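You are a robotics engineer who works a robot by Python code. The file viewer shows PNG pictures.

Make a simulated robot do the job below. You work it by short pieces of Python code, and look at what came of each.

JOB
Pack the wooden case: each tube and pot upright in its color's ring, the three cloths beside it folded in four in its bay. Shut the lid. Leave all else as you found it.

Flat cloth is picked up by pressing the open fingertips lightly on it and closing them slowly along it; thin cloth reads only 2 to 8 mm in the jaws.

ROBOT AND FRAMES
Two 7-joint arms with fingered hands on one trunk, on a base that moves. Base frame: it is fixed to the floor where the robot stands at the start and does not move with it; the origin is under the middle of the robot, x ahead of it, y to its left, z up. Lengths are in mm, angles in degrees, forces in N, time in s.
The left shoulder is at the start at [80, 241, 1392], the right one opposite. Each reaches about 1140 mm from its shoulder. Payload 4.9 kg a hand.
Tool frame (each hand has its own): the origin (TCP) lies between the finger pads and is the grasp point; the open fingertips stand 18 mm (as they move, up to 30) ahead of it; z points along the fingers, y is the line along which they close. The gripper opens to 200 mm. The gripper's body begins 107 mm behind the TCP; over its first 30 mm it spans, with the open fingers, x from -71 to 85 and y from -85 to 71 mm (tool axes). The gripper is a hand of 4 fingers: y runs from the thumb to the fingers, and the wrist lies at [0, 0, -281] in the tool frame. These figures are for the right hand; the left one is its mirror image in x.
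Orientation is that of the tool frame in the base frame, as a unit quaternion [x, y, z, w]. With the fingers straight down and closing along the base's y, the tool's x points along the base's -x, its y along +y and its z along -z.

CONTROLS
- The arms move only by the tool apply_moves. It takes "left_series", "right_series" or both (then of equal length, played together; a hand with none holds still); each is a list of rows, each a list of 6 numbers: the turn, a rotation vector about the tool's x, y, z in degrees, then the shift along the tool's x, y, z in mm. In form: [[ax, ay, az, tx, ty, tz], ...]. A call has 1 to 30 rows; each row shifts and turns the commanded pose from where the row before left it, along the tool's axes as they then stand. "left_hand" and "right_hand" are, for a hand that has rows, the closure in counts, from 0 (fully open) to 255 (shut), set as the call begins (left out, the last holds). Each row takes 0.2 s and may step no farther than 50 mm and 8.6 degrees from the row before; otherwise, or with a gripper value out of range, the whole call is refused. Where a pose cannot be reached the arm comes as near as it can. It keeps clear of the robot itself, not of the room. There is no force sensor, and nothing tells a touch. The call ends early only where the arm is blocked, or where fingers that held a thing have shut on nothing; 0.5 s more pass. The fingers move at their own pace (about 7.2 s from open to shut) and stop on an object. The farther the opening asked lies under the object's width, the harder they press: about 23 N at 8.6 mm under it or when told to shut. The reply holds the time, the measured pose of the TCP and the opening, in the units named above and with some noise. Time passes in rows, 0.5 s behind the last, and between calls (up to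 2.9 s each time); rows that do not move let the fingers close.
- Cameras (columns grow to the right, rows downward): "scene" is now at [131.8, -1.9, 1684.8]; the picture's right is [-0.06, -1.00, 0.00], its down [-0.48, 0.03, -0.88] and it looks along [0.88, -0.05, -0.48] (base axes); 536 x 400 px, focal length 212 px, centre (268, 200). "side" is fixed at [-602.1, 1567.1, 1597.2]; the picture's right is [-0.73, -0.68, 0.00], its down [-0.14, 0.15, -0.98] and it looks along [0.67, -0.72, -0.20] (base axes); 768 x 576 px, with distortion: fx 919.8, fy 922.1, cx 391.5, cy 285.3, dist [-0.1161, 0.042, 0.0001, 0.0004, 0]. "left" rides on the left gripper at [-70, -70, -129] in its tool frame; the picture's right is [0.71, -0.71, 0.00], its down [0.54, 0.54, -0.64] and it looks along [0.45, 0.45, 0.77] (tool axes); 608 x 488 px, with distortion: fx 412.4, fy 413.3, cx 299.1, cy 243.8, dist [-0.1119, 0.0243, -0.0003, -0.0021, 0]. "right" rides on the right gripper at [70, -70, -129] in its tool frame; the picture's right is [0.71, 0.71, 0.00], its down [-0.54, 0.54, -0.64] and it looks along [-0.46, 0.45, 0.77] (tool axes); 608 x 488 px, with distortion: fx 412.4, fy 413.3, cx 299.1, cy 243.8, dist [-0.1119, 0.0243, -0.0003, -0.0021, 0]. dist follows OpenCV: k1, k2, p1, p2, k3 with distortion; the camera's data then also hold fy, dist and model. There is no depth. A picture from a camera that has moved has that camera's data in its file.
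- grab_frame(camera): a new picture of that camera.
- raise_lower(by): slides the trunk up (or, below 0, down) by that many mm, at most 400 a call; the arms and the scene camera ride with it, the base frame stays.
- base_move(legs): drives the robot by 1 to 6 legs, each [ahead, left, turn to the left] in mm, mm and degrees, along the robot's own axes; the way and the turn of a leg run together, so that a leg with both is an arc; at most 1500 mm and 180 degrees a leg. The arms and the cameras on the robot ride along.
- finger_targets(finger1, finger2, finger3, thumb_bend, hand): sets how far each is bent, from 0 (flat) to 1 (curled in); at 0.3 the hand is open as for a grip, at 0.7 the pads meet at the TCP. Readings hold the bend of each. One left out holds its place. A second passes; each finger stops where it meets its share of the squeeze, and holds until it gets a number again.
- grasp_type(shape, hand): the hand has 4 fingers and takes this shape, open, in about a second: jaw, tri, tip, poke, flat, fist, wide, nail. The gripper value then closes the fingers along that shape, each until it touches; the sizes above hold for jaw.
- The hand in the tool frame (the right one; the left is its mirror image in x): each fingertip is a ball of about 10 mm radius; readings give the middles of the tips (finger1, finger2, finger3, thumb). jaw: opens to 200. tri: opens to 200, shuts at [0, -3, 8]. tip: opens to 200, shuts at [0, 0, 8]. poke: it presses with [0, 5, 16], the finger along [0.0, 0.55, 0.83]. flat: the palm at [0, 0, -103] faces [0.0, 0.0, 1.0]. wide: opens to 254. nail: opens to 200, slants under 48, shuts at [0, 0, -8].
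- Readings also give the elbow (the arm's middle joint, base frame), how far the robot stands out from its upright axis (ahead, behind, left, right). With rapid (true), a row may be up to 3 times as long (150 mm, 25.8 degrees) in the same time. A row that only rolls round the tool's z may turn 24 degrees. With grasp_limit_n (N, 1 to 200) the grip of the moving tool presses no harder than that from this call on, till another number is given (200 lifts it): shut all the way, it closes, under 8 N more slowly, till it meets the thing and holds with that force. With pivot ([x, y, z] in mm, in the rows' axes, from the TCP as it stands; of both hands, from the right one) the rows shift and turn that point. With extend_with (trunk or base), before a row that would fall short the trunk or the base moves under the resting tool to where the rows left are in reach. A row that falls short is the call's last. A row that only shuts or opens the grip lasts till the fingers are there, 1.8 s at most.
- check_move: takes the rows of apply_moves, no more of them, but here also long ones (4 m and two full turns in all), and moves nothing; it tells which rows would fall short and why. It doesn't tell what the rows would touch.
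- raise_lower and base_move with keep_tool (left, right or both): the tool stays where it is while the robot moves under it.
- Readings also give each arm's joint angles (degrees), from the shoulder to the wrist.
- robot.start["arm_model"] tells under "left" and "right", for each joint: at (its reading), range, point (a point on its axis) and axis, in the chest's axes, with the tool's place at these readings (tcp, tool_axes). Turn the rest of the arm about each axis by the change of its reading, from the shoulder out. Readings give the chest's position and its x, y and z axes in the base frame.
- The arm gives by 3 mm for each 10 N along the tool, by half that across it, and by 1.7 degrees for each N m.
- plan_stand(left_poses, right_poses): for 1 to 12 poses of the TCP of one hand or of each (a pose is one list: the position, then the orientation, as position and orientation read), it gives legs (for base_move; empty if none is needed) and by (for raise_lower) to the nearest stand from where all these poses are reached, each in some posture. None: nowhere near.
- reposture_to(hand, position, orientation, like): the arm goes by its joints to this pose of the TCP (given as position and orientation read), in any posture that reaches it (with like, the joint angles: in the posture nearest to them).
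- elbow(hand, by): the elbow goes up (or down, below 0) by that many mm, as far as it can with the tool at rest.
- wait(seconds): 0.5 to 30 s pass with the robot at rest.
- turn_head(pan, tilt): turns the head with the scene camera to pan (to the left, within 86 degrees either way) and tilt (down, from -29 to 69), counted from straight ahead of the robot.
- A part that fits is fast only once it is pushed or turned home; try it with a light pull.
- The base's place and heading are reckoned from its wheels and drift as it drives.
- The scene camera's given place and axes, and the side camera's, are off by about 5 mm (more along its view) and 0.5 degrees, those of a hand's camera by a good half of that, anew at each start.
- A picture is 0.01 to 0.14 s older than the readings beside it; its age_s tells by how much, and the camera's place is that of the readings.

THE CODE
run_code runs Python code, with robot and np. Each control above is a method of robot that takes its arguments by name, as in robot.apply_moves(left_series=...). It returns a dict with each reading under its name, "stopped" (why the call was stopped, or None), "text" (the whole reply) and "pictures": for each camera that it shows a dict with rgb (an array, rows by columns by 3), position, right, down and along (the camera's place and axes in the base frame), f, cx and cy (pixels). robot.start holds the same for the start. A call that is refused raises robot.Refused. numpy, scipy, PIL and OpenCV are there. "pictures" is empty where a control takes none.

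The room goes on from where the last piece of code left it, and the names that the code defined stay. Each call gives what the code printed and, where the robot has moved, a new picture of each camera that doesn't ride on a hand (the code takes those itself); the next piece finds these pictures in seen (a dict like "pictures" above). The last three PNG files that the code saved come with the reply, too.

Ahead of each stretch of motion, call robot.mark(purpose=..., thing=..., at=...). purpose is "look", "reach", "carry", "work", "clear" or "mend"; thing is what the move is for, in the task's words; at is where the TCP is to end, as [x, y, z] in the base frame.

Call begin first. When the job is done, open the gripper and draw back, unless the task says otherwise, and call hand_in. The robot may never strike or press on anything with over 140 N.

Request:
begin()

```text
The code runs in /workdir/runs/start0.
clock: 0.0
left_position: [528.3, 353.9, 1221.0]
left_orientation: [-0.001, 1.0, 0.0, -0.001]
left_grip_width: 199.8
left_shape: jaw
left_bend: [0.3, 0.3, 0.3, 0.3]
left_fingertips: [[-110.6, 0.4, 7.7], [-0.1, 110.4, 7.8], [110.2, -0.2, 7.3], [-0.1, -109.4, 7.6]]
left_joint angles: [73.7, 97.3, -78.1, 125.4, 102.8, -95.3, 143.1]
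left_elbow: [243.0, 654.0, 1457.0]
right_position: [782.8, -220.9, 1194.7]
right_orientation: [0.001, 1.0, -0.001, 0.0]
right_grip_width: 199.8
right_shape: jaw
right_bend: [0.3, 0.3, 0.3, 0.3]
right_fingertips: [[108.7, -0.3, 8.6], [0.0, 108.4, 8.6], [-109.5, 0.2, 8.0], [-0.5, -109.8, 8.6]]
right_joint angles: [-35.6, 77.1, 61.4, 82.5, -71.6, -115.5, -129.2]
right_elbow: [459.0, -14.0, 1312.0]
trunk travel left (down, up): [-410.0, 430.0]
robot x, y, heading: [-1.8, -0.9, -0.2]
stands out: [900.0, 300.0, 740.0, 350.0]
chest position: [6.4, 3.0, 1391.6]
chest axes: [[1.0, 0.0001, -0.0046], [-0.0001, 1.0, -0.0021], [0.0046, 0.0021, 1.0]]
head pan, tilt: [-3.3, 28.4]
at 0 s; pictures: scene, side
```

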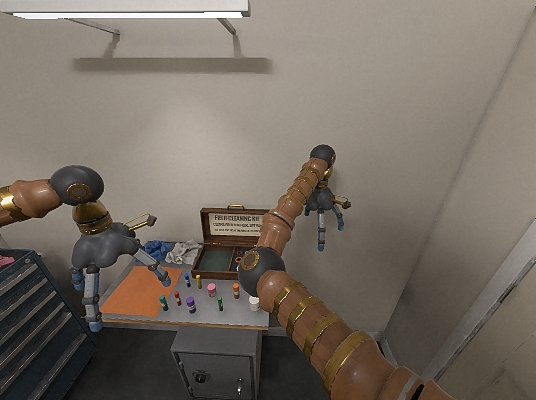

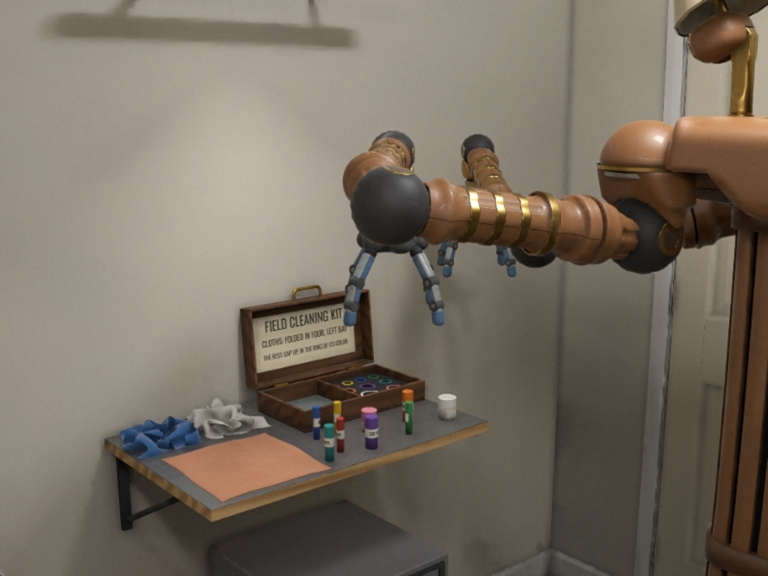

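```python
import numpy as np, cv2, json
from PIL import Image
print(robot.start.keys())
for k,v in robot.start.items():
    if k not in ('pictures','text'): print(k, v)
P={}
for c in ['scene','side','left','right']:
    r=robot.grab_frame(camera=c)
    p=r['pictures'][c]; P[c]=p
    print(c,{k:v for k,v in p.items() if k!='rgb'})
def save(name,rgb,box=None,s=1):
    im=Image.fromarray(np.asarray(rgb).astype(np.uint8))
    if box: im=im.crop(box)
    if s!=1: im=im.resize((int(im.width*s),int(im.height*s)),Image.BICUBIC)
    im.save(name)
save('a.png',P['left']['rgb'],s=1.6)
save('b.png',P['right']['rgb'],s=1.6)
save('c.png',P['side']['rgb'],(90,270,500,540),3)
```

```text
dict_keys(['stopped', 'text', 'clock', 'left_position', 'left_orientation', 'left_grip_width', 'left_shape', 'left_bend', 'left_fingertips', 'left_joint angles', 'left_elbow', 'right_position', 'right_orientation', 'right_grip_width', 'right_shape', 'right_bend', 'right_fingertips', 'right_joint angles', 'right_elbow', 'trunk travel left (down, up)', 'robot x, y, heading', 'stands out', 'chest position', 'chest axes', 'head pan, tilt', 'pictures', 'arm_model'])
stopped None
clock 0.0
left_position [528.3, 353.9, 1221.0]
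left_orientation [-0.001, 1.0, 0.0, -0.001]
left_grip_width 199.8
left_shape jaw
left_bend [0.3, 0.3, 0.3, 0.3]
left_fingertips [[-110.6, 0.4, 7.7], [-0.1, 110.4, 7.8], [110.2, -0.2, 7.3], [-0.1, -109.4, 7.6]]
left_joint angles [73.7, 97.3, -78.1, 125.4, 102.8, -95.3, 143.1]
left_elbow [243.0, 654.0, 1457.0]
right_position [782.8, -220.9, 1194.7]
right_orientation [0.001, 1.0, -0.001, 0.0]
right_grip_width 199.8
right_shape jaw
right_bend [0.3, 0.3, 0.3, 0.3]
right_fingertips [[108.7, -0.3, 8.6], [0.0, 108.4, 8.6], [-109.5, 0.2, 8.0], [-0.5, -109.8, 8.6]]
right_joint angles [-35.6, 77.1, 61.4, 82.5, -71.6, -115.5, -129.2]
right_elbow [459.0, -14.0, 1312.0]
trunk travel left (down, up) [-410.0, 430.0]
robot x, y, heading [-1.8, -0.9, -0.2]
stands out [900.0, 300.0, 740.0, 350.0]
chest position [6.4, 3.0, 1391.6]
chest axes [[1.0, 0.0001, -0.0046], [-0.0001, 1.0, -0.0021], [0.0046, 0.0021, 1.0]]
head pan, tilt [-3.3, 28.4]
arm_model {'left': {'at': [73.7, 97.34, -78.07, 125.36, 102.75, -95.32, 143.07], 'range': [[-107.0, 107.0], [-66.0, 124.0], [-147.0, 147.0], [2.0, 147.0], [-164.0, 164.0], [-115.0, 115.0], [-172.0, 172.0]], 'point': [[73.0, 237.7, 111.3], [73.5, 238.0, 1.0], [110.8, 365.6, 18.6], [236.3, 651.1, 68.2], [347.0, 570.9, 90.1], [514.9, 347.6, 116.6], [515.4, 347.8, 46.6]], 'axis': [[-0.0046, -0.0021, 1.0], [0.9598, -0.2806, 0.0039], [-0.2777, -0.9517, -0.131], [0.2379, 0.064, -0.9692], [-0.5983, 0.7957, -0.0943], [-0.7988, -0.6016, -0.008], [-0.0073, -0.0036, 1.0]], 'slides': [False, False, False, False, False, False, False], 'tcp': [517.0, 348.6, -164.1], 'tool_axes': [[-1.0, -0.0009, -0.0073], [-0.0009, 1.0, 0.0035], [0.0073, 0.0036, -1.0]]}, 'right': {'at': [-35.6, 77.15, 61.45, 82.52, -71.56, -115.47, -129.2], 'range': [[-107.0, 107.0], [-66.0, 124.0], [-147.0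, 147.0], [2.0, 147.0], [-164.0, 164.0], [-115.0, 115.0], [-172.0, 172.0]], 'point': [[73.0, -244.2, 110.3], [73.5, -243.9, 0.0], [180.0, -167.7, -29.2], [453.2, -17.0, -78.0], [574.2, -66.0, -31.9], [768.9, -227.1, 90.2], [769.6, -226.8, 20.2]], 'axis': [[0.0046, 0.0021, -1.0], [0.5821, -0.8131, 0.001], [0.7938, 0.568, -0.2175], [0.1233, -0.5006, -0.8569], [0.6938, -0.5739, 0.4351], [-0.6341, -0.7732, -0.0087], [0.0099, 0.0032, -0.9999]], 'slides': [False, False, False, False, False, False, False], 'tcp': [771.7, -226.2, -190.5], 'tool_axes': [[-0.9999, 0.0027, -0.0099], [0.0027, 1.0, 0.0032], [0.0099, 0.0032, -0.9999]]}}
scene {'position': array([ 131.8,   -1.9, 1684.8]), 'right': array([-0.0576, -0.9983,  0.0024]), 'down': array([-0.479 ,  0.0255, -0.8775]), 'along': array([ 0.8759, -0.0517, -0.4796]), 'f': 211.9, 'cx': 268.0, 'cy': 200.0, 'age_s': 0.029}
side {'position': array([-602.1, 1567.1, 1597.2]), 'right': array([-0.7298, -0.6836,  0.    ]), 'down': array([-0.1362,  0.1454, -0.98  ]), 'along': array([ 0.6699, -0.7152, -0.1992]), 'f': 919.8, 'cx': 391.5, 'cy': 285.3, 'fy': 922.1, 'dist': array([-1.161e-01,  4.200e-02,  1.000e-04,  4.000e-04,  0.000e+00]), 'model': 'radial', 'age_s': 0.05}
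left {'position': array([ 598. ,  284.9, 1350. ]), 'right': array([-0.7071, -0.7071,  0.0027]), 'down': array([-0.5404,  0.5428,  0.6429]), 'along': array([-0.4561,  0.4531, -0.766 ]), 'f': 412.4, 'cx': 299.1, 'cy': 243.8, 'fy': 413.3, 'dist': array([-0.1119,  0.0243, -0.0003, -0.0021,  0.    ]), 'model': 'radial', 'age_s': 0.049}
right {'position': array([ 713.1, -290.5, 1323.7]), 'right': array([-0.7046,  0.7096, -0.0022]), 'down': array([0.543 , 0.5412, 0.6421]), 'along': array([ 0.4567,  0.4512, -0.7666]), 'f': 412.4, 'cx': 299.1, 'cy': 243.8, 'fy': 413.3, 'dist': array([-0.1119,  0.0243, -0.0003, -0.0021,  0.    ]), 'model': 'radial', 'age_s': 0.055}
at 0 s; pictures: a.png, b.png, c.png
```

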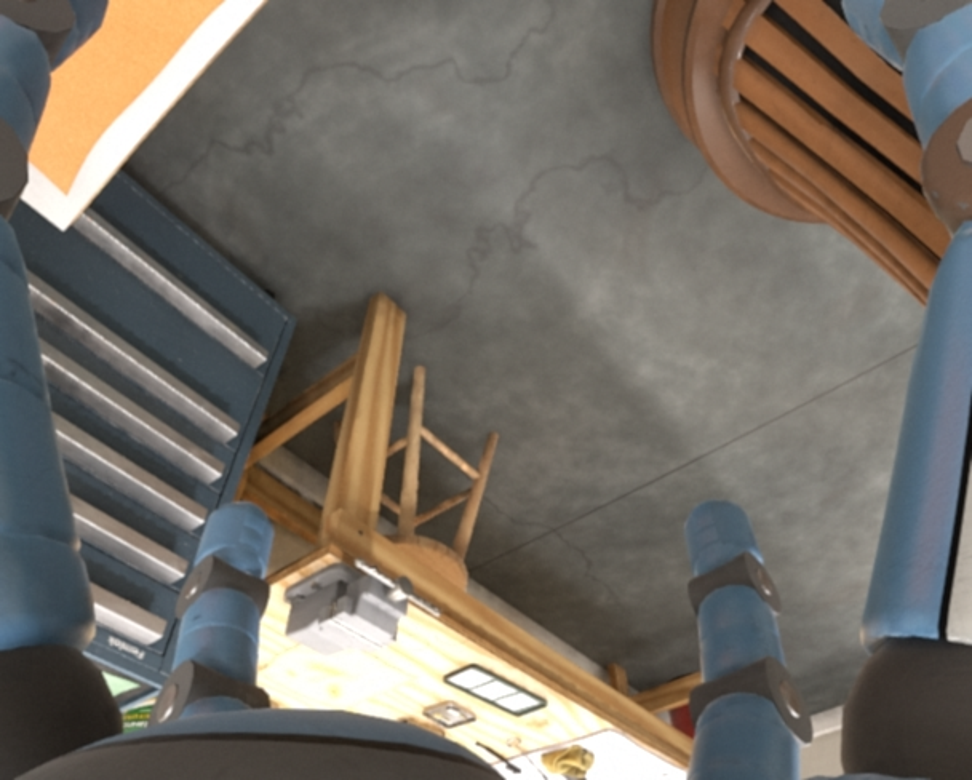

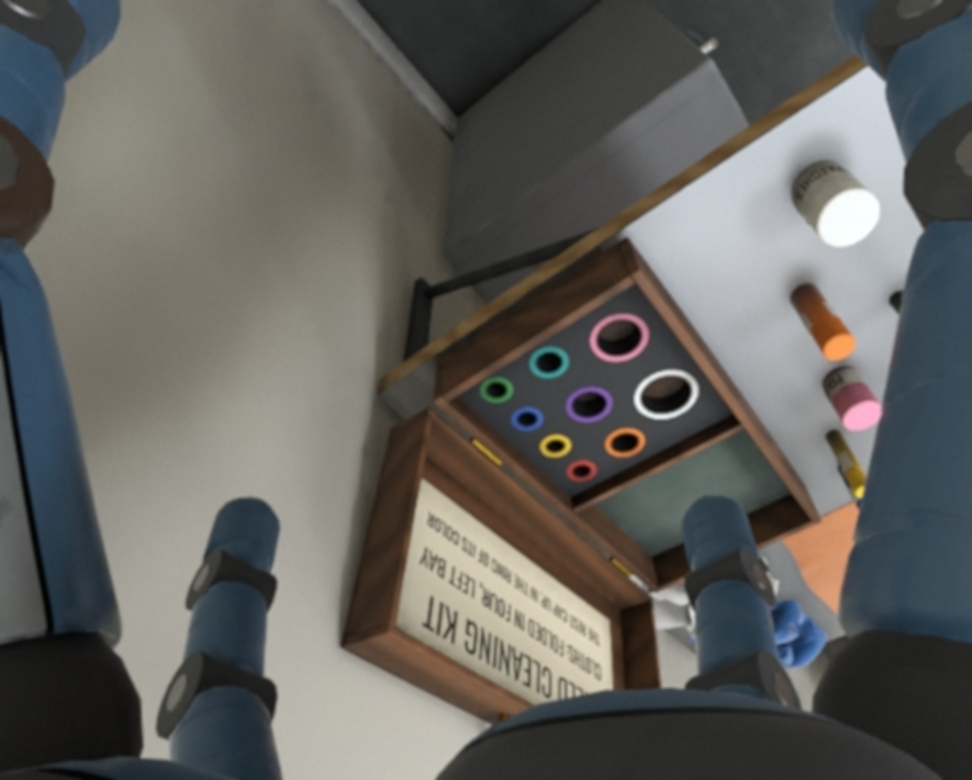

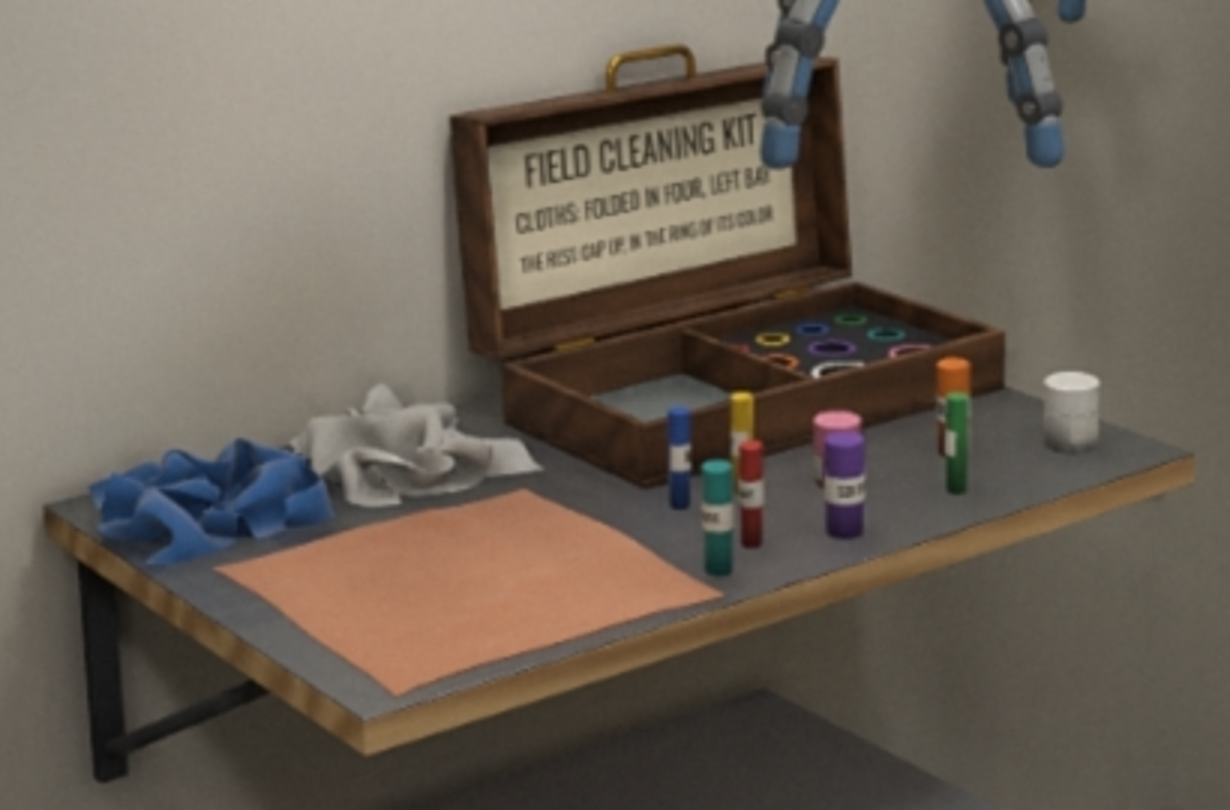

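```python
from scipy.spatial.transform import Rotation as Rot
def grab(c,n=1):
    ps=[robot.grab_frame(camera=c)['pictures'][c] for i in range(n)]
    p=dict(ps[-1]); p['rgb']=np.mean([q['rgb'].astype(float) for q in ps],0)
    for k in ['position','right','down','along']:
        p[k]=np.mean([q[k] for q in ps],0)
    return p
def Kd(p):
    K=np.array([[p['f'],0,p['cx']],[0,p.get('fy',p['f']),p['cy']],[0,0,1.]])
    return K,np.array(p.get('dist',np.zeros(5)),float)
def Rc(p): return np.array([p['right'],p['down'],p['along']]).T
def ray(p,uv):
    K,d=Kd(p)
    x=cv2.undistortPointsIter(np.array(uv,float).reshape(-1,1,2),K,d,None,None,(3,50,1e-9)).reshape(-1,2)
    v=np.c_[x,np.ones(len(x))]@Rc(p).T
    v/=np.linalg.norm(v,axis=1)[:,None]
    return v[0] if np.ndim(uv)==1 else v
def onz(p,uv,z):
    v=np.atleast_2d(ray(p,uv)); o=np.array(p['position'])
    X=o+v*((z-o[2])/v[:,2])[:,None]
    return X[0] if np.ndim(uv)==1 else X
def proj(p,X):
    K,d=Kd(p); Y=(np.atleast_2d(np.array(X,float))-p['position'])@Rc(p)
    u,_=cv2.projectPoints(Y.reshape(-1,1,3),np.zeros(3),np.zeros(3),K,d)
    u=u.reshape(-1,2)
    return u[0] if np.ndim(X)==1 else u
def tri(obs):
    A=np.zeros((3,3));b=np.zeros(3);L=[]
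    for p,uv in obs:
        v=ray(p,uv);M=np.eye(3)-np.outer(v,v);A+=M;b+=M@p['position'];L.append((M,p['position']))
    X=np.linalg.solve(A,b)
    return X,[round(float(np.linalg.norm(M@(X-o))),1) for M,o in L]
def zoom(name,p,box,s,step=20,gamma=1.0,pts=None):
    rgb=np.clip(255*(np.asarray(p['rgb'],float)/255)**gamma,0,255).astype(np.uint8)
    x0,y0,x1,y1=box
    im=cv2.resize(rgb[y0:y1,x0:x1],None,fx=s,fy=s,interpolation=cv2.INTER_CUBIC)
    if step:
      for x in range((x0//step+1)*step,x1,step):
        X=int((x-x0+.5)*s); cv2.line(im,(X,0),(X,8),(255,255,0),1); cv2.putText(im,str(x),(X-12,20),0,.4,(255,255,0),1)
      for y in range((y0//step+1)*step,y1,step):
        Y=int((y-y0+.5)*s); cv2.line(im,(0,Y),(8,Y),(255,255,0),1); cv2.putText(im,str(y),(10,Y+4),0,.4,(255,255,0),1)
    if pts is not None:
        for u in proj(p,np.array(pts)):
            cv2.drawMarker(im,(int((u[0]-x0+.5)*s),int((u[1]-y0+.5)*s)),(255,0,0),cv2.MARKER_CROSS,9,1)
    Image.fromarray(im).save(name)
np.set_printoptions(precision=1,suppress=True,linewidth=160)
P0={c:grab(c,8) for c in ['scene','side','right','left']}
zoom('a.png',P0['scene'],(90,190,290,340),6,10)
zoom('b.png',P0['side'],(230,270,500,480),5,10,0.8)
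zoom('c.png',P0['right'],(220,20,608,460),3,20,0.8)
```

```text
at 0 s; pictures: a.png, b.png, c.png
```

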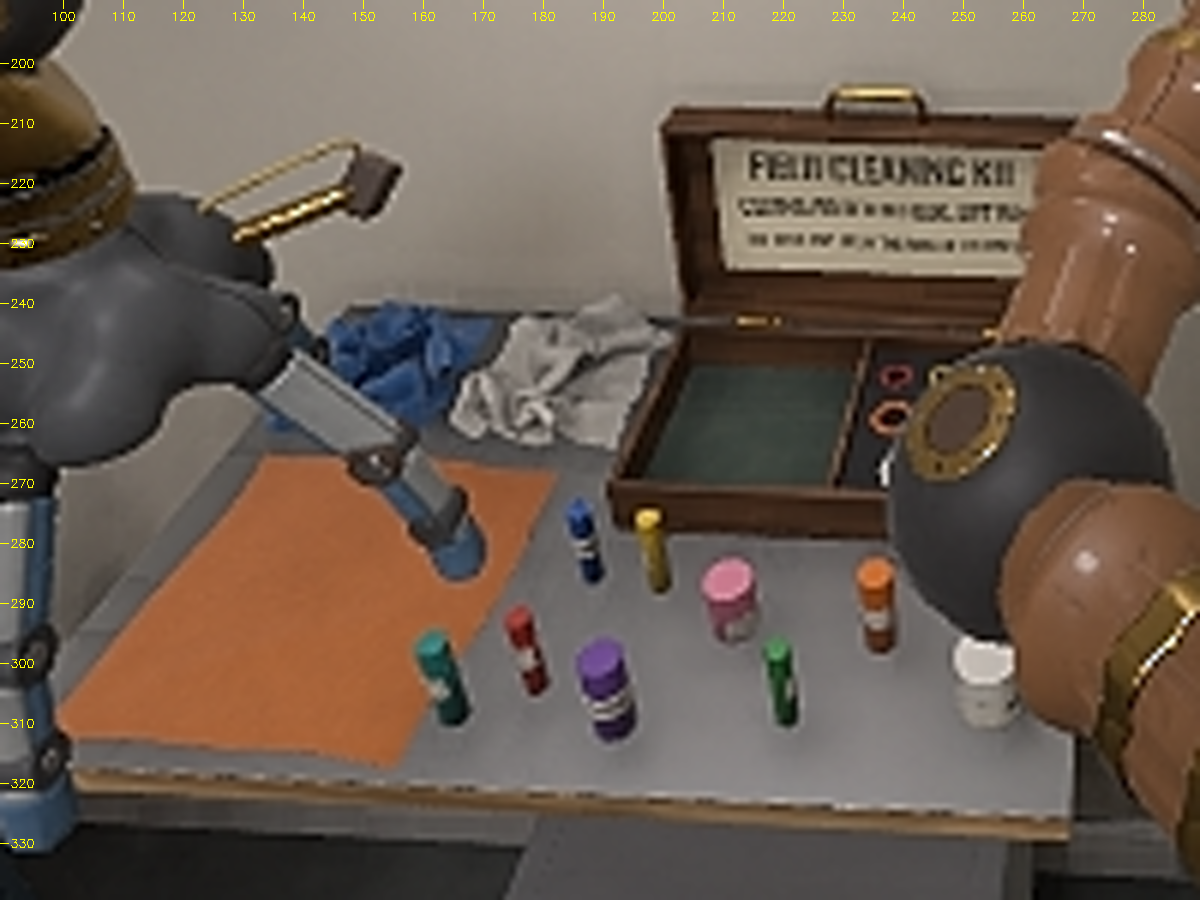

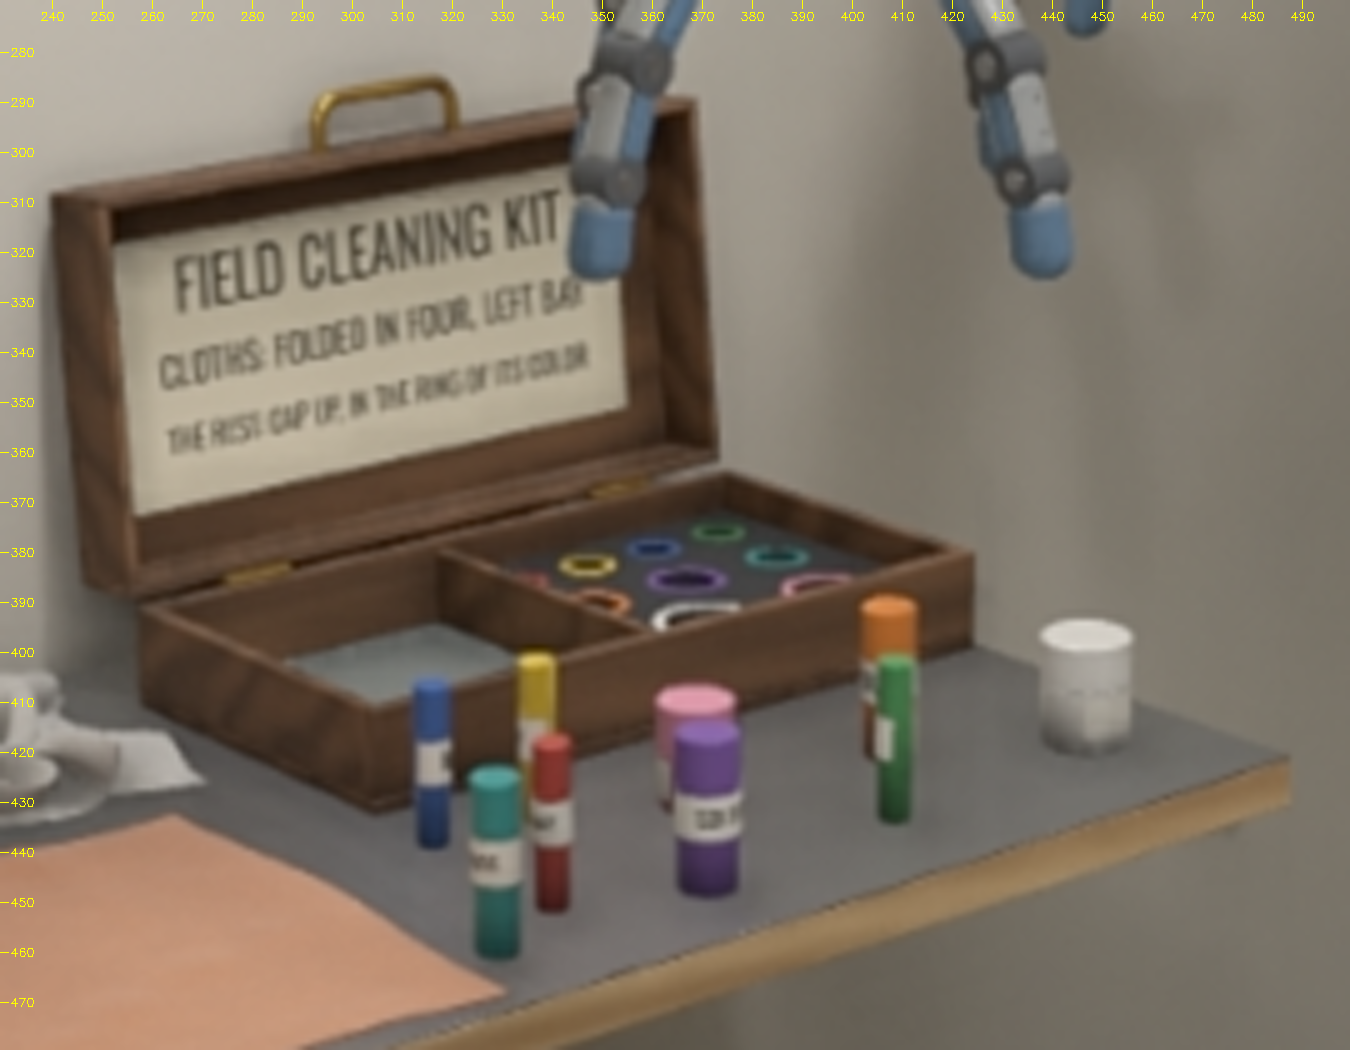

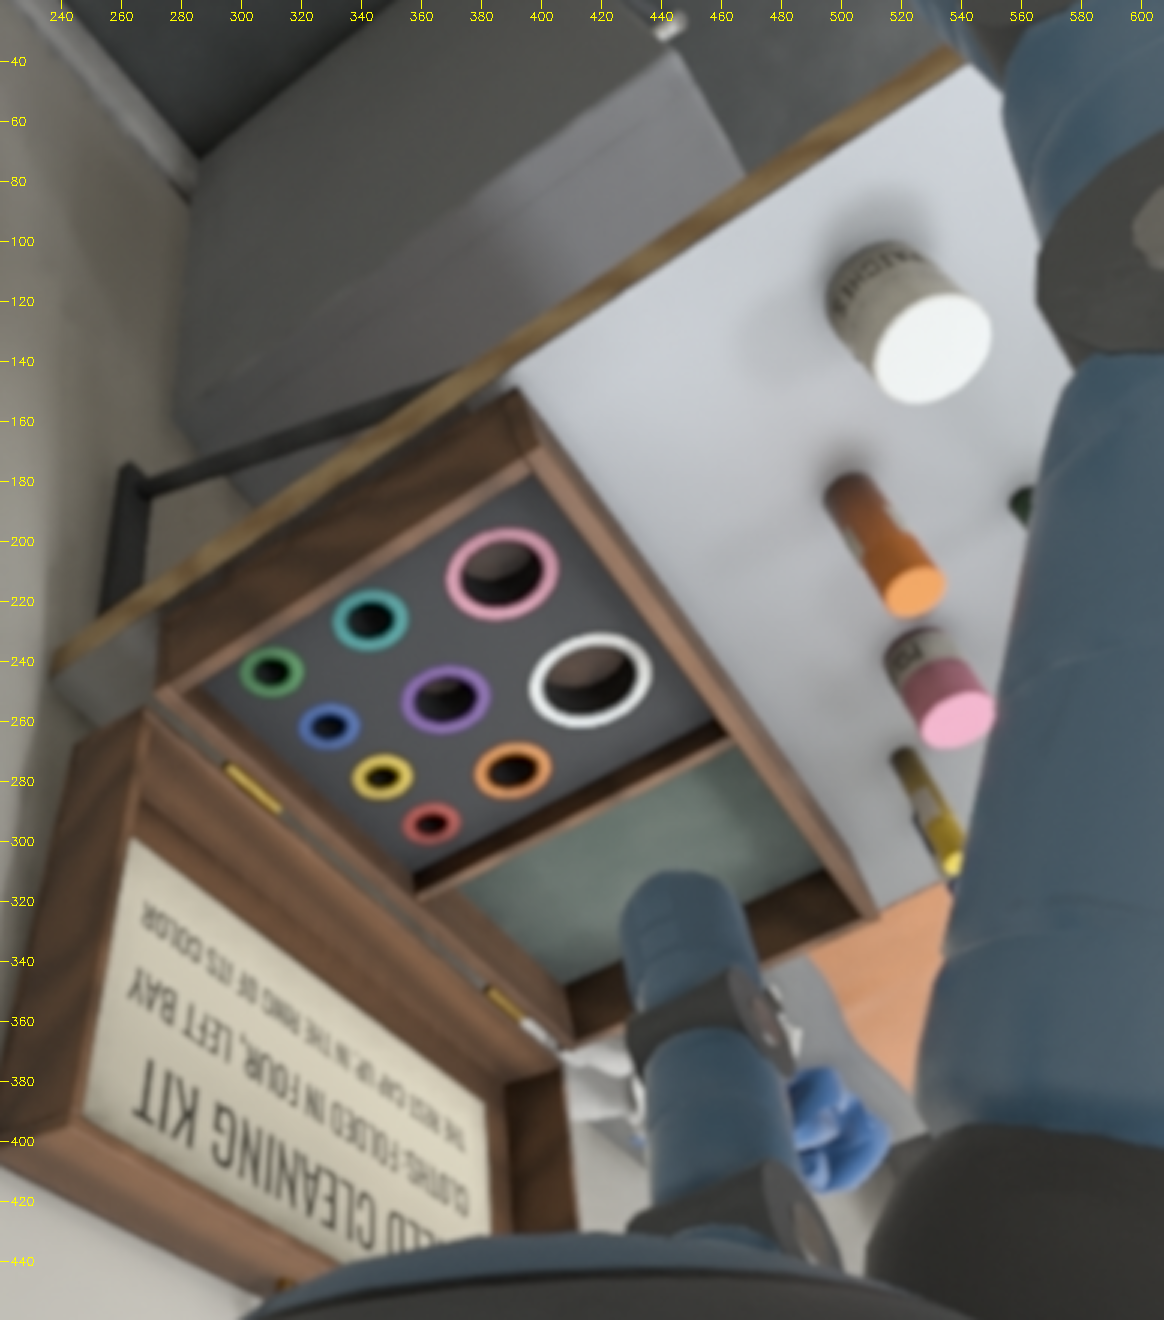

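```python
def Z(x0,y0,s): return lambda X,Y:(x0+X/s-.5,y0+Y/s-.5)
sc=Z(90,190,6); sd=Z(230,270,5); rt=Z(220,20,3)
OB={
'blue':dict(scene=sc(581,507),side=sd(432,686)),
'yellow':dict(scene=sc(650,517),side=sd(537,659)),
'pink':dict(scene=sc(729,576),side=sd(696,698),right=rt(957,720)),
'orange':dict(scene=sc(877,571),side=sd(889,605),right=rt(915,592)),
'white':dict(scene=sc(985,660),side=sd(1086,634),right=rt(932,348)),
'green':dict(scene=sc(778,649),side=sd(896,660)),
'purple':dict(scene=sc(602,654),side=sd(708,731)),
'red':dict(scene=sc(519,617),side=sd(552,740)),
'teal':dict(scene=sc(433,643),side=sd(495,775)),
'tFR':dict(scene=sc(1069,819),side=sd(1289,756),right=rt(968,64)),
'cFL':dict(scene=sc(610,483),side=sd(377,708),right=rt(880,915)),
'cFR':dict(side=sd(974,552),right=rt(543,447)),
'cBR':dict(side=sd(725,471),right=rt(157,693)),
'cBL':dict(scene=sc(681,329),side=sd(140,606),right=rt(570,1050)),
'cFRb':dict(side=sd(974,645),right=rt(520,388)),
'o1':dict(scene=sc(555,473),side=sd(177,815)),
'o2':dict(scene=sc(398,767),side=sd(505,990)),
'rgreen':dict(side=sd(718,531),right=rt(271,671)),
'rblue':dict(side=sd(653,548),right=rt(329,726)),
'ryellow':dict(side=sd(587,565),right=rt(382,776)),
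'rteal':dict(side=sd(777,556),right=rt(370,620)),
'rpurple':dict(side=sd(686,579),right=rt(445,699)),
'rred':dict(scene=sc(896,376),right=rt(431,823)),
'lidFL':dict(scene=sc(664,127),side=sd(105,205)),
'lidBL':dict(scene=sc(675,107),side=sd(52,195)),
'lidFR':dict(side=sd(695,99),right=rt(72,1128)),
'handle':dict(scene=sc(876,93),side=sd(386,88)),
}
for k,o in OB.items():
    X,e=tri([(P0[c],uv) for c,uv in o.items()]); print(k,X,e)
zoom('a.png',P0['side'],(90,380,350,540),5,10,0.9)
zoom('b.png',P0['scene'],(0,0,536,400),2,50,0.9)
```

```text
blue [801.6 311.3 955.4] [5.9, 5.9]
yellow [789.9 259.5 956.6] [4.8, 4.8]
pink [748.4 197.8 931.3] [11.2, 1.9, 10.5]
orange [729.8  91.6 953.3] [10.2, 2.3, 9.7]
white [675.4  16.7 932.2] [8.7, 1.6, 9.7]
green [677.  152.4 955.7] [5.0, 5.0]
purple [681.3 265.6 952.2] [5.8, 5.8]
red [710.4 326.6 956.3] [4.7, 4.7]
teal [692.5 375.1 958.2] [4.4, 4.4]
tFR [603.2 -36.1 876.8] [7.8, 3.0, 5.2]
cFL [838.5 304.1 931.3] [11.6, 1.5, 11.4]
cFR [798.3 -50.3 926.8] [4.6, 4.6]
cBR [987.4 -69.9 925. ] [3.8, 3.8]
cBL [1023.7  288.3  929.3] [7.7, 1.9, 9.4]
cFRb [798.2 -50.6 879.7] [4.4, 4.4]
o1 [902.3 372.1 887.2] [5.8, 5.8]
o2 [659.1 402.5 883.1] [4.0, 4.0]
rgreen [955.2 -32.6 907.5] [4.7, 4.7]
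rblue [959.4   9.9 907.2] [4.6, 4.6]
ryellow [963.5  51.9 906.9] [4.7, 4.7]
rteal [905.2 -23.3 907.5] [4.4, 4.4]
rpurple [911.2  34.9 907.4] [4.7, 4.7]
rred [970.3  95.8 910.8] [9.7, 9.7]
lidFL [1052.7  282.2 1122.8] [6.2, 6.2]
lidBL [1091.8  282.2 1120.3] [5.0, 5.0]
lidFR [1011.6  -71.1 1117.9] [1.8, 1.8]
handle [1054.9  104.9 1150. ] [5.1, 5.1]
at 0 s; pictures: a.png, b.png
```

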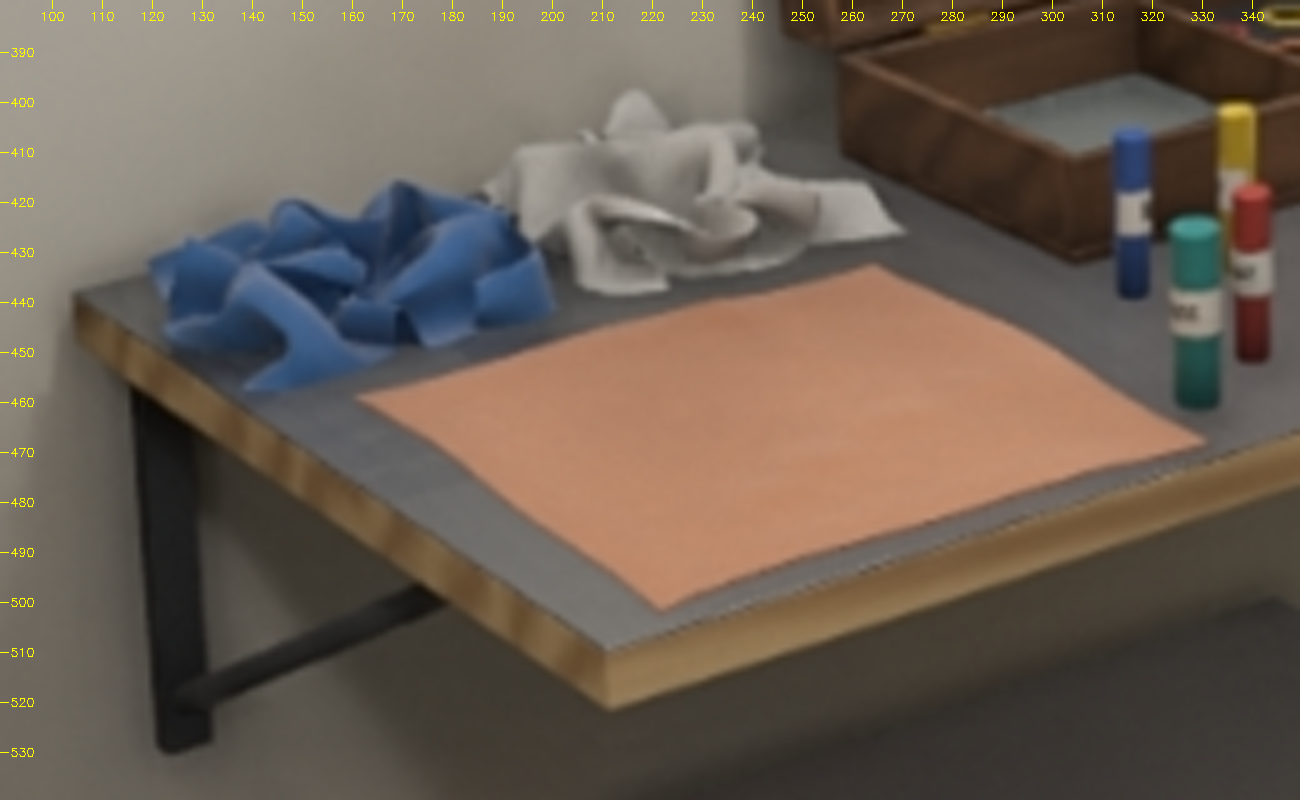

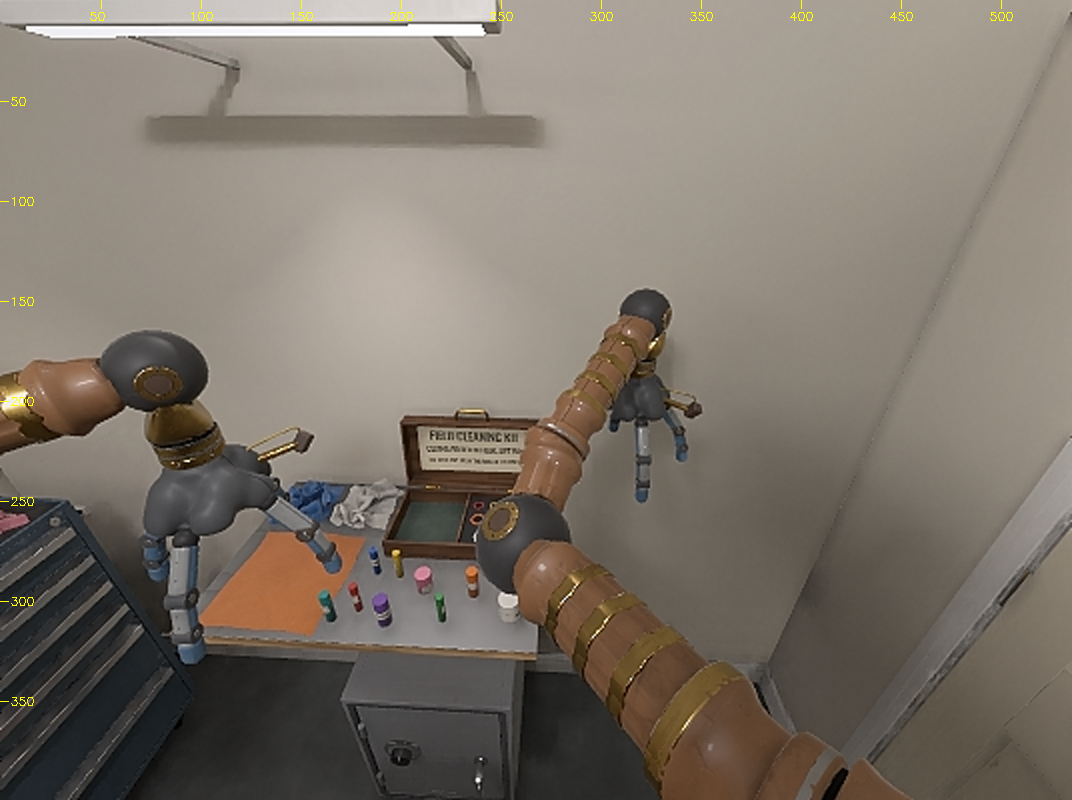

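```python
sd2=Z(90,380,5); sc2=Z(0,0,2)
for n,uv in dict(tFL=sd2(609,650),tBL=sd2(75,293),o3=sd2(357,398),o4=sd2(661,610),o1=sd2(876,264),o2=sd2(1206,440),bluec=sd2(243,388),whitec=sd2(906,232)).items():
    print(n,onz(P0['side'],uv,882))
print('tBR',onz(P0['right'],rt(55,678),880))
# safe
print('safe',tri([(P0['scene'],sc2(514,708)),(P0['right'],rt(676,48)),(P0['side'],(448,556))]))
print('safe L',onz(P0['scene'],sc2(343,699),560))
print('cab floor',onz(P0['scene'],sc2(196,695),80), onz(P0['scene'],sc2(120,800),80),onz(P0['left'],(293/1.6,318/1.6),80))
print('cab',tri([(P0['scene'],sc2(196,695)),(P0['left'],(120/1.6,170/1.6))]))
print('wall foot',onz(P0['scene'],sc2(760,678),0),onz(P0['scene'],sc2(250,672),0))
AM=robot.start['arm_model']
def fk(h,q,chest=None,allp=False):
    m=AM[h]; T=np.eye(4); pts=[]
    for i in range(7):
        a=np.array(m['axis'][i]);a=a/np.linalg.norm(a);p=np.array(m['point'][i])
        pts.append(T[:3,:3]@p+T[:3,3])
        R=Rot.from_rotvec(a*np.radians(q[i]-m['at'][i])).as_matrix()
        M=np.eye(4);M[:3,:3]=R;M[:3,3]=p-R@p;T=T@M
    pos=T[:3,:3]@np.array(m['tcp'])+T[:3,3]; R=T[:3,:3]@np.array(m['tool_axes']).T
    if chest is not None:
        c,A=chest; pos=c+A@pos; R=A@R; pts=[c+A@p for p in pts]
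    return (pos,R,pts) if allp else (pos,R)
def chest_of(r): return np.array(r['chest position']),np.array(r['chest axes']).T
print(fk('right',robot.start['right_joint angles'],chest_of(robot.start)))
print(fk('left',robot.start['left_joint angles'],chest_of(robot.start)))
r=robot.grab_frame(camera='scene'); print(r.keys()); print(r['text'])
```

```text
tFL [666.9 683.3 882. ]
tBL [1123.4  635.1  882. ]
o3 [933.8 614.7 882. ]
o4 [680.9 649.9 882. ]
o1 [902.  368.2 882. ]
o2 [653.5 403.2 882. ]
bluec [976.5 641.9 882. ]
whitec [923.9 333.2 882. ]
tBR [1040.7  -88.4  880. ]
safe (array([661.6,  17.9, 542.4]), [13.7, 13.4, 6.1])
safe L [711.2 431.8 560. ]
cab floor [1000.2 1130.4   80. ] [ 722.6 1169.2   80. ] [ 300.5 1185.6   80. ]
cab (array([690.2, 736.5, 657.4]), [11.1, 11.1])
wall foot [ 984.7 -899.4    0. ] [1115.5 1033.6    0. ]
(array([ 777. , -223.6, 1197.8]), array([[-1.,  0.,  0.],
       [ 0.,  1., -0.],
       [-0., -0., -1.]]))
(array([ 522.1,  350.9, 1224. ]), array([[-1., -0.,  0.],
       [-0.,  1.,  0.],
       [-0.,  0., -1.]]))
dict_keys(['stopped', 'text', 'taken', 'pictures'])
taken
at 0 s; pictures: none, as the robot has not moved
```

```python
from scipy.optimize import least_squares
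R0=np.diag([-1.,1,-1])
def Rz(a): return Rot.from_euler('z',a,degrees=True).as_matrix()
def Rv(v): return Rot.from_rotvec(np.radians(np.array(v,float))).as_matrix()
def ori(yaw,tilt=0,tdir=0):
    # fingers lean (point) toward horizontal direction tdir by tilt
    ax=np.array([np.sin(np.radians(tdir)),-np.cos(np.radians(tdir)),0])
    return Rv(ax*tilt)@Rz(yaw)@R0
def ik(h,pos,R,q0,chest,w=0.02):
    rg=np.array(AM[h]['range']); q0=np.clip(q0,rg[:,0]+.1,rg[:,1]-.1)
    def f(q):
        p,Q=fk(h,q,chest)
        return np.r_[p-pos,300*Rot.from_matrix(Q@R.T).as_rotvec(),w*(q-q0)]
    s=least_squares(f,q0,bounds=(rg[:,0],rg[:,1]))
    return s.x,np.linalg.norm(s.fun[:6])
print(ori(0,20,0)[:,2])
for bx,by,dz in [(230,330,-100),(230,330,0)]:
  ch=(np.array([bx+6,by,1391.6+dz]),Rz(-5.5))
  print(bx,by,dz)
  for pos,R in [((675,17,930),ori(-51,0)),((692,375,945),ori(-51,12,-6)),((955,-33,950),ori(-51,12,-6)),((968,95,950),ori(-51,12,-6)),((900,370,885),ori(-5)),((900,370,885),ori(-95)),((900,370,885),ori(85)),((660,400,885),ori(-5))]:
    q,e=ik('right',np.array(pos),R,np.array([40,90,80,100,-90,-80,-120.]),ch)
    print(pos,q,round(e,1),fk('right',q,ch,True)[2][3])
  for pos,R in [((930,615,885),ori(-5)),((680,650,885),ori(-5)),((1080,600,885),ori(-5)),((930,220,900),ori(-5))]:
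    q,e=ik('left',np.array(pos),R,np.array(robot.start['left_joint angles']),ch)
    print('L',pos,q,round(e,1),fk('left',q,ch,True)[2][3])
```

```text
[ 0.3  0.  -0.9]
230 330 -100
(675, 17, 930) [ -56.7   97.9  107.6  135.6  -83.2  -72.  -123.2] 0.0 [ 594.9  402.  1342.9]
(692, 375, 945) [-101.9  102.1  108.5  125.9  -84.3  -57.1  -69. ] 0.0 [ 275.3  521.7 1373.4]
(955, -33, 950) [ -42.    90.8   99.6   98.6  -79.3  -74.  -103.3] 0.0 [ 669.7  313.3 1293.2]
(968, 95, 950) [-53.5  90.8  99.6  97.8 -81.1 -72.  -90.8] 0.0 [ 615.5  385.2 1292.9]
(900, 370, 885) [ -70.9   87.1  103.3   84.9  -88.4  -76.8 -105.1] 0.0 [ 508.6  468.9 1261.3]
(900, 370, 885) [-70.7  87.7 103.9  84.9 -89.1 -76.2 -15.1] 0.0 [ 509.6  468.7 1265.1]
(900, 370, 885) [-70.6  88.  104.4  84.9 -89.5 -75.7 164.9] 0.0 [ 510.1  468.5 1267.7]
(660, 400, 885) [ -94.4  104.8  119.4  119.1  -89.8  -57.5 -111.2] 0.0 [ 329.4  516.8 1387.4]
L (930, 615, 885) [ 59.2  82.  -99.2 100.6  80.6 -82.6 133.1] 0.0 [ 626.9  891.8 1225.6]
L (680, 650, 885) [  85.6   82.7 -108.4  138.8   71.5  -83.7  146. ] 0.0 [ 447.2  988.4 1223.9]
L (1080, 600, 885) [ 41.5  81.9 -95.7  67.9  84.8 -81.9 117.8] 0.0 [ 714.4  786.2 1227.5]
L (930, 220, 900) [ 16.2  81.6 -94.7  83.6  82.5 -84.4 158.5] 0.0 [ 774.2  601.8 1226.3]
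230 330 0
(675, 17, 930) [ -50.5   96.3  122.9  130.9  -72.4  -61.2 -127.5] 0.0 [ 626.4  371.5 1420.7]
(692, 375, 945) [-86.6 111.1 134.2 121.8 -76.8 -31.9 -80.6] 0.0 [ 380.7  497.9 1526.7]
(955, -33, 950) [ -39.5   87.7  109.4   95.   -75.1  -64.6 -105.2] 0.0 [ 677.8  297.4 1361.9]
(968, 95, 950) [-50.7  88.6 110.4  94.2 -77.8 -61.5 -92.6] 0.0 [ 628.4  369.7 1368.3]
(900, 370, 885) [ -67.9   82.7  111.1   79.2  -86.6  -68.2 -103.8] 0.0 [ 524.7  453.9 1321.3]
(900, 370, 885) [-67.5  83.7 112.5  79.2 -87.9 -67.  -13.8] 0.0 [ 527.6  453.3 1328.2]
(900, 370, 885) [-67.2  84.4 113.4  79.2 -88.8 -66.2 166.1] 0.0 [ 529.5  452.9 1333.1]
(660, 400, 885) [ -86.   102.   133.7  113.5  -84.   -45.5 -115.5] 0.0 [ 387.9  512.5 1458. ]
L (930, 615, 885) [  58.    75.5 -105.3   95.1   74.   -76.7  131.5] 0.0 [ 626.3  876.9 1272. ]
L (680, 650, 885) [  84.7   77.  -120.2  132.2   59.8  -77.8  144.8] 0.0 [ 448.1  976.8 1273. ]
L (1080, 600, 885) [ 39.   75.3 -98.9  61.2  81.3 -75.5 115. ] 0.0 [ 714.6  763.4 1275.1]
L (930, 220, 900) [ 14.9  74.3 -98.1  78.3  76.3 -79.1 156.3] 0.0 [ 762.5  589.3 1268.1]
at 0 s; pictures: none, as the robot has not moved
```

```python
zoom('a.png',P0['side'],(440,380,768,576),4,20,0.6)
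zoom('b.png',P0['scene'],(336,200,536,400),5,20,0.7)
ch=chest_of(robot.start)
for q0 in ([70,95,-80,120,-80,90,10.],[70,95,-80,120,100,-90,-166.]):
    q,e=ik('right',np.array([500,-250,1150]),ori(-45),np.array(q0),ch); print(q,e,fk('right',q,ch,True)[2][3])
print(onz(P0['side'],(550,548),100))
```

```text
[  64.2  124.  -107.3  125.4  -57.3   56.2  172. ] 68.19357155774556 [ 280.  -563.7 1631.8]
[ 63.2 111.5 -95.6 132.7 102.7 -71.6  21.3] 0.024948594037095182 [ 304.8 -595.2 1552.2]
[ 961.6 -895.1  100. ]
at 0 s; pictures: a.png, b.png
```

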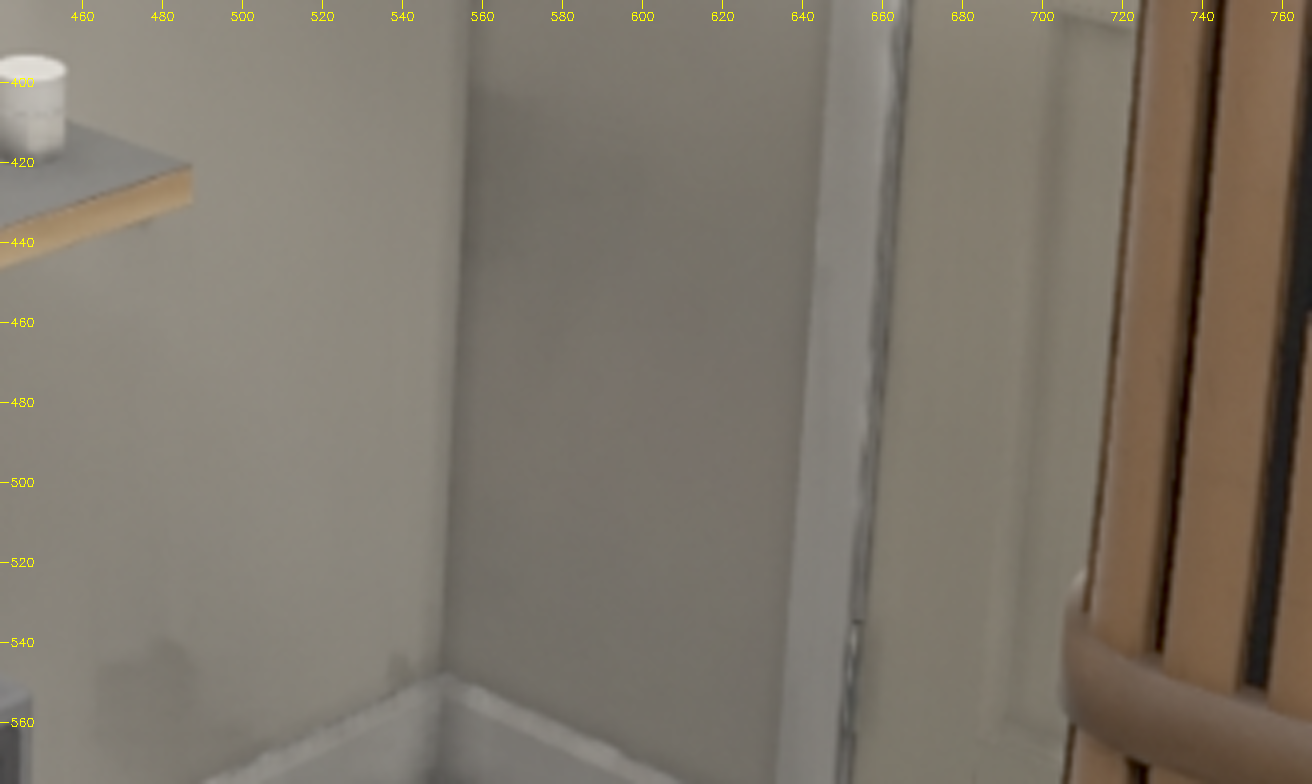

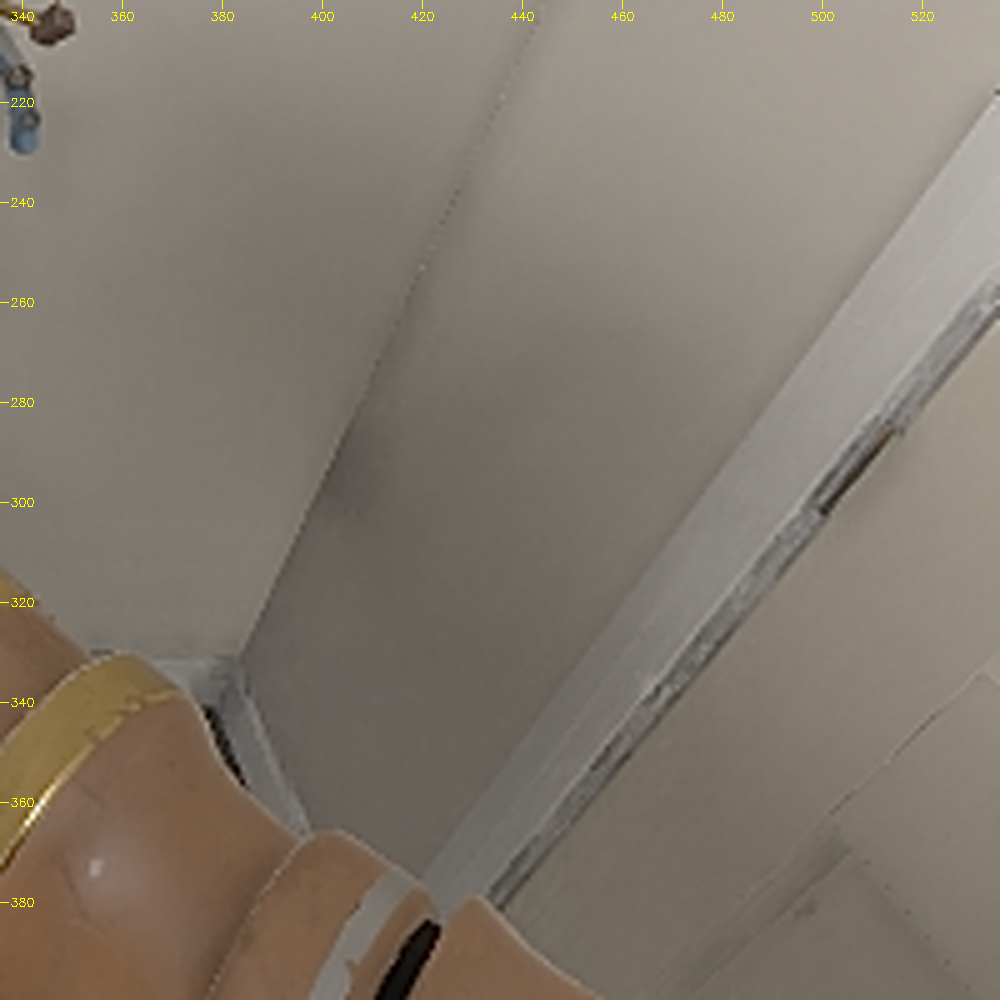

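```python
qa=np.array(robot.start['right_joint angles'])
for tgt in ([500,-250,1130],[480,-300,1130]):
  qb,e=ik('right',np.array(tgt),ori(-45),np.array([60,95,-95,130,95,-80,20.]),ch); print(qb,e)
  for t in np.linspace(0,1,9):
    p,R,pts=fk('right',qa+(qb-qa)*t,ch,True); print(round(t,2),p,R[:,2].round(2),'elb',pts[3],'wr',pts[5])
```

```text
[ 63.4  99.3 -92.  132.9  95.5 -82.2  24. ] 0.0007219851637266033
0.0 [ 777.  -223.6 1197.8] [ 0. -0. -1.] elb [ 459.2  -14.1 1311.2] wr [ 775.8 -223.5 1478.5]
0.12 [ 848.4 -328.5 1395.2] [ 0.5 -0.1 -0.8] elb [ 500.5  -90.8 1343.3] wr [ 704.1 -304.6 1634.8]
0.25 [ 844.  -376.7 1611.5] [ 0.8 -0.2 -0.5] elb [ 523.5 -172.5 1372.4] wr [ 606.3 -322.  1750.4]
0.38 [ 794.3 -332.6 1777.6] [ 1.  -0.2 -0.1] elb [ 528.8 -255.8 1397.3] wr [ 520.  -283.4 1811.2]
0.5 [ 752.  -217.5 1827.8] [ 1.  -0.   0.1] elb [ 517.7 -338.1 1417.7] wr [ 471.8 -216.4 1811.6]
0.62 [ 743.2 -107.1 1735.5] [ 1.   0.2 -0.1] elb [ 490.8 -417.7 1433.6] wr [ 467.8 -157.7 1756. ]
0.75 [ 736.4  -78.5 1533.1] [ 0.9  0.2 -0.4] elb [ 448.  -492.7 1445.6] wr [ 491.9 -138.7 1657.4]
0.88 [ 666.6 -146.8 1301.3] [ 0.6  0.1 -0.8] elb [ 389.3 -560.5 1454.9] wr [ 513.2 -172.8 1535. ]
1.0 [ 500. -250. 1130.] [ 0.  0. -1.] elb [ 314.6 -617.3 1462.7] wr [ 500.1 -249.9 1410.7]
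[ 71.6  99.2 -91.7 135.3  95.3 -82.3  18.2] 0.0012651952302405929
0.0 [ 777.  -223.6 1197.8] [ 0. -0. -1.] elb [ 459.2  -14.1 1311.2] wr [ 775.8 -223.5 1478.5]
0.12 [ 845.6 -343.6 1395.8] [ 0.5 -0.1 -0.8] elb [ 503.1  -98.4 1343.2] wr [ 701.1 -316.9 1635. ]
0.25 [ 835.5 -406.  1613.4] [ 0.8 -0.2 -0.5] elb [ 525.6 -188.4 1372.1] wr [ 599.  -342.  1750.5]
0.38 [ 782.4 -371.7 1781. ] [ 1.  -0.2 -0.1] elb [ 527.4 -279.9 1397. ] wr [ 510.8 -307.4 1810.6]
0.5 [ 743.4 -263.6 1831.6] [ 1.  -0.1  0.1] elb [ 509.7 -369.2 1417.4] wr [ 464.3 -243.6 1810.1]
0.62 [ 742.4 -161.1 1738.2] [ 1.   0.1 -0.1] elb [ 473.3 -453.8 1433.2] wr [ 463.6 -190.3 1753.6]
0.75 [ 739.1 -141.1 1533.8] [ 0.9  0.1 -0.4] elb [ 419.  -530.7 1445.2] wr [ 488.6 -179.4 1654.5]
0.88 [ 661.7 -211.1 1300.3] [ 0.6  0.  -0.8] elb [ 347.  -596.6 1454.4] wr [ 504.8 -221.  1532.8]
1.0 [ 480. -300. 1130.] [ 0.  0. -1.] elb [ 258.7 -647.  1462.2] wr [ 480.1 -299.9 1410.7]
at 0 s; pictures: none, as the robot has not moved
```

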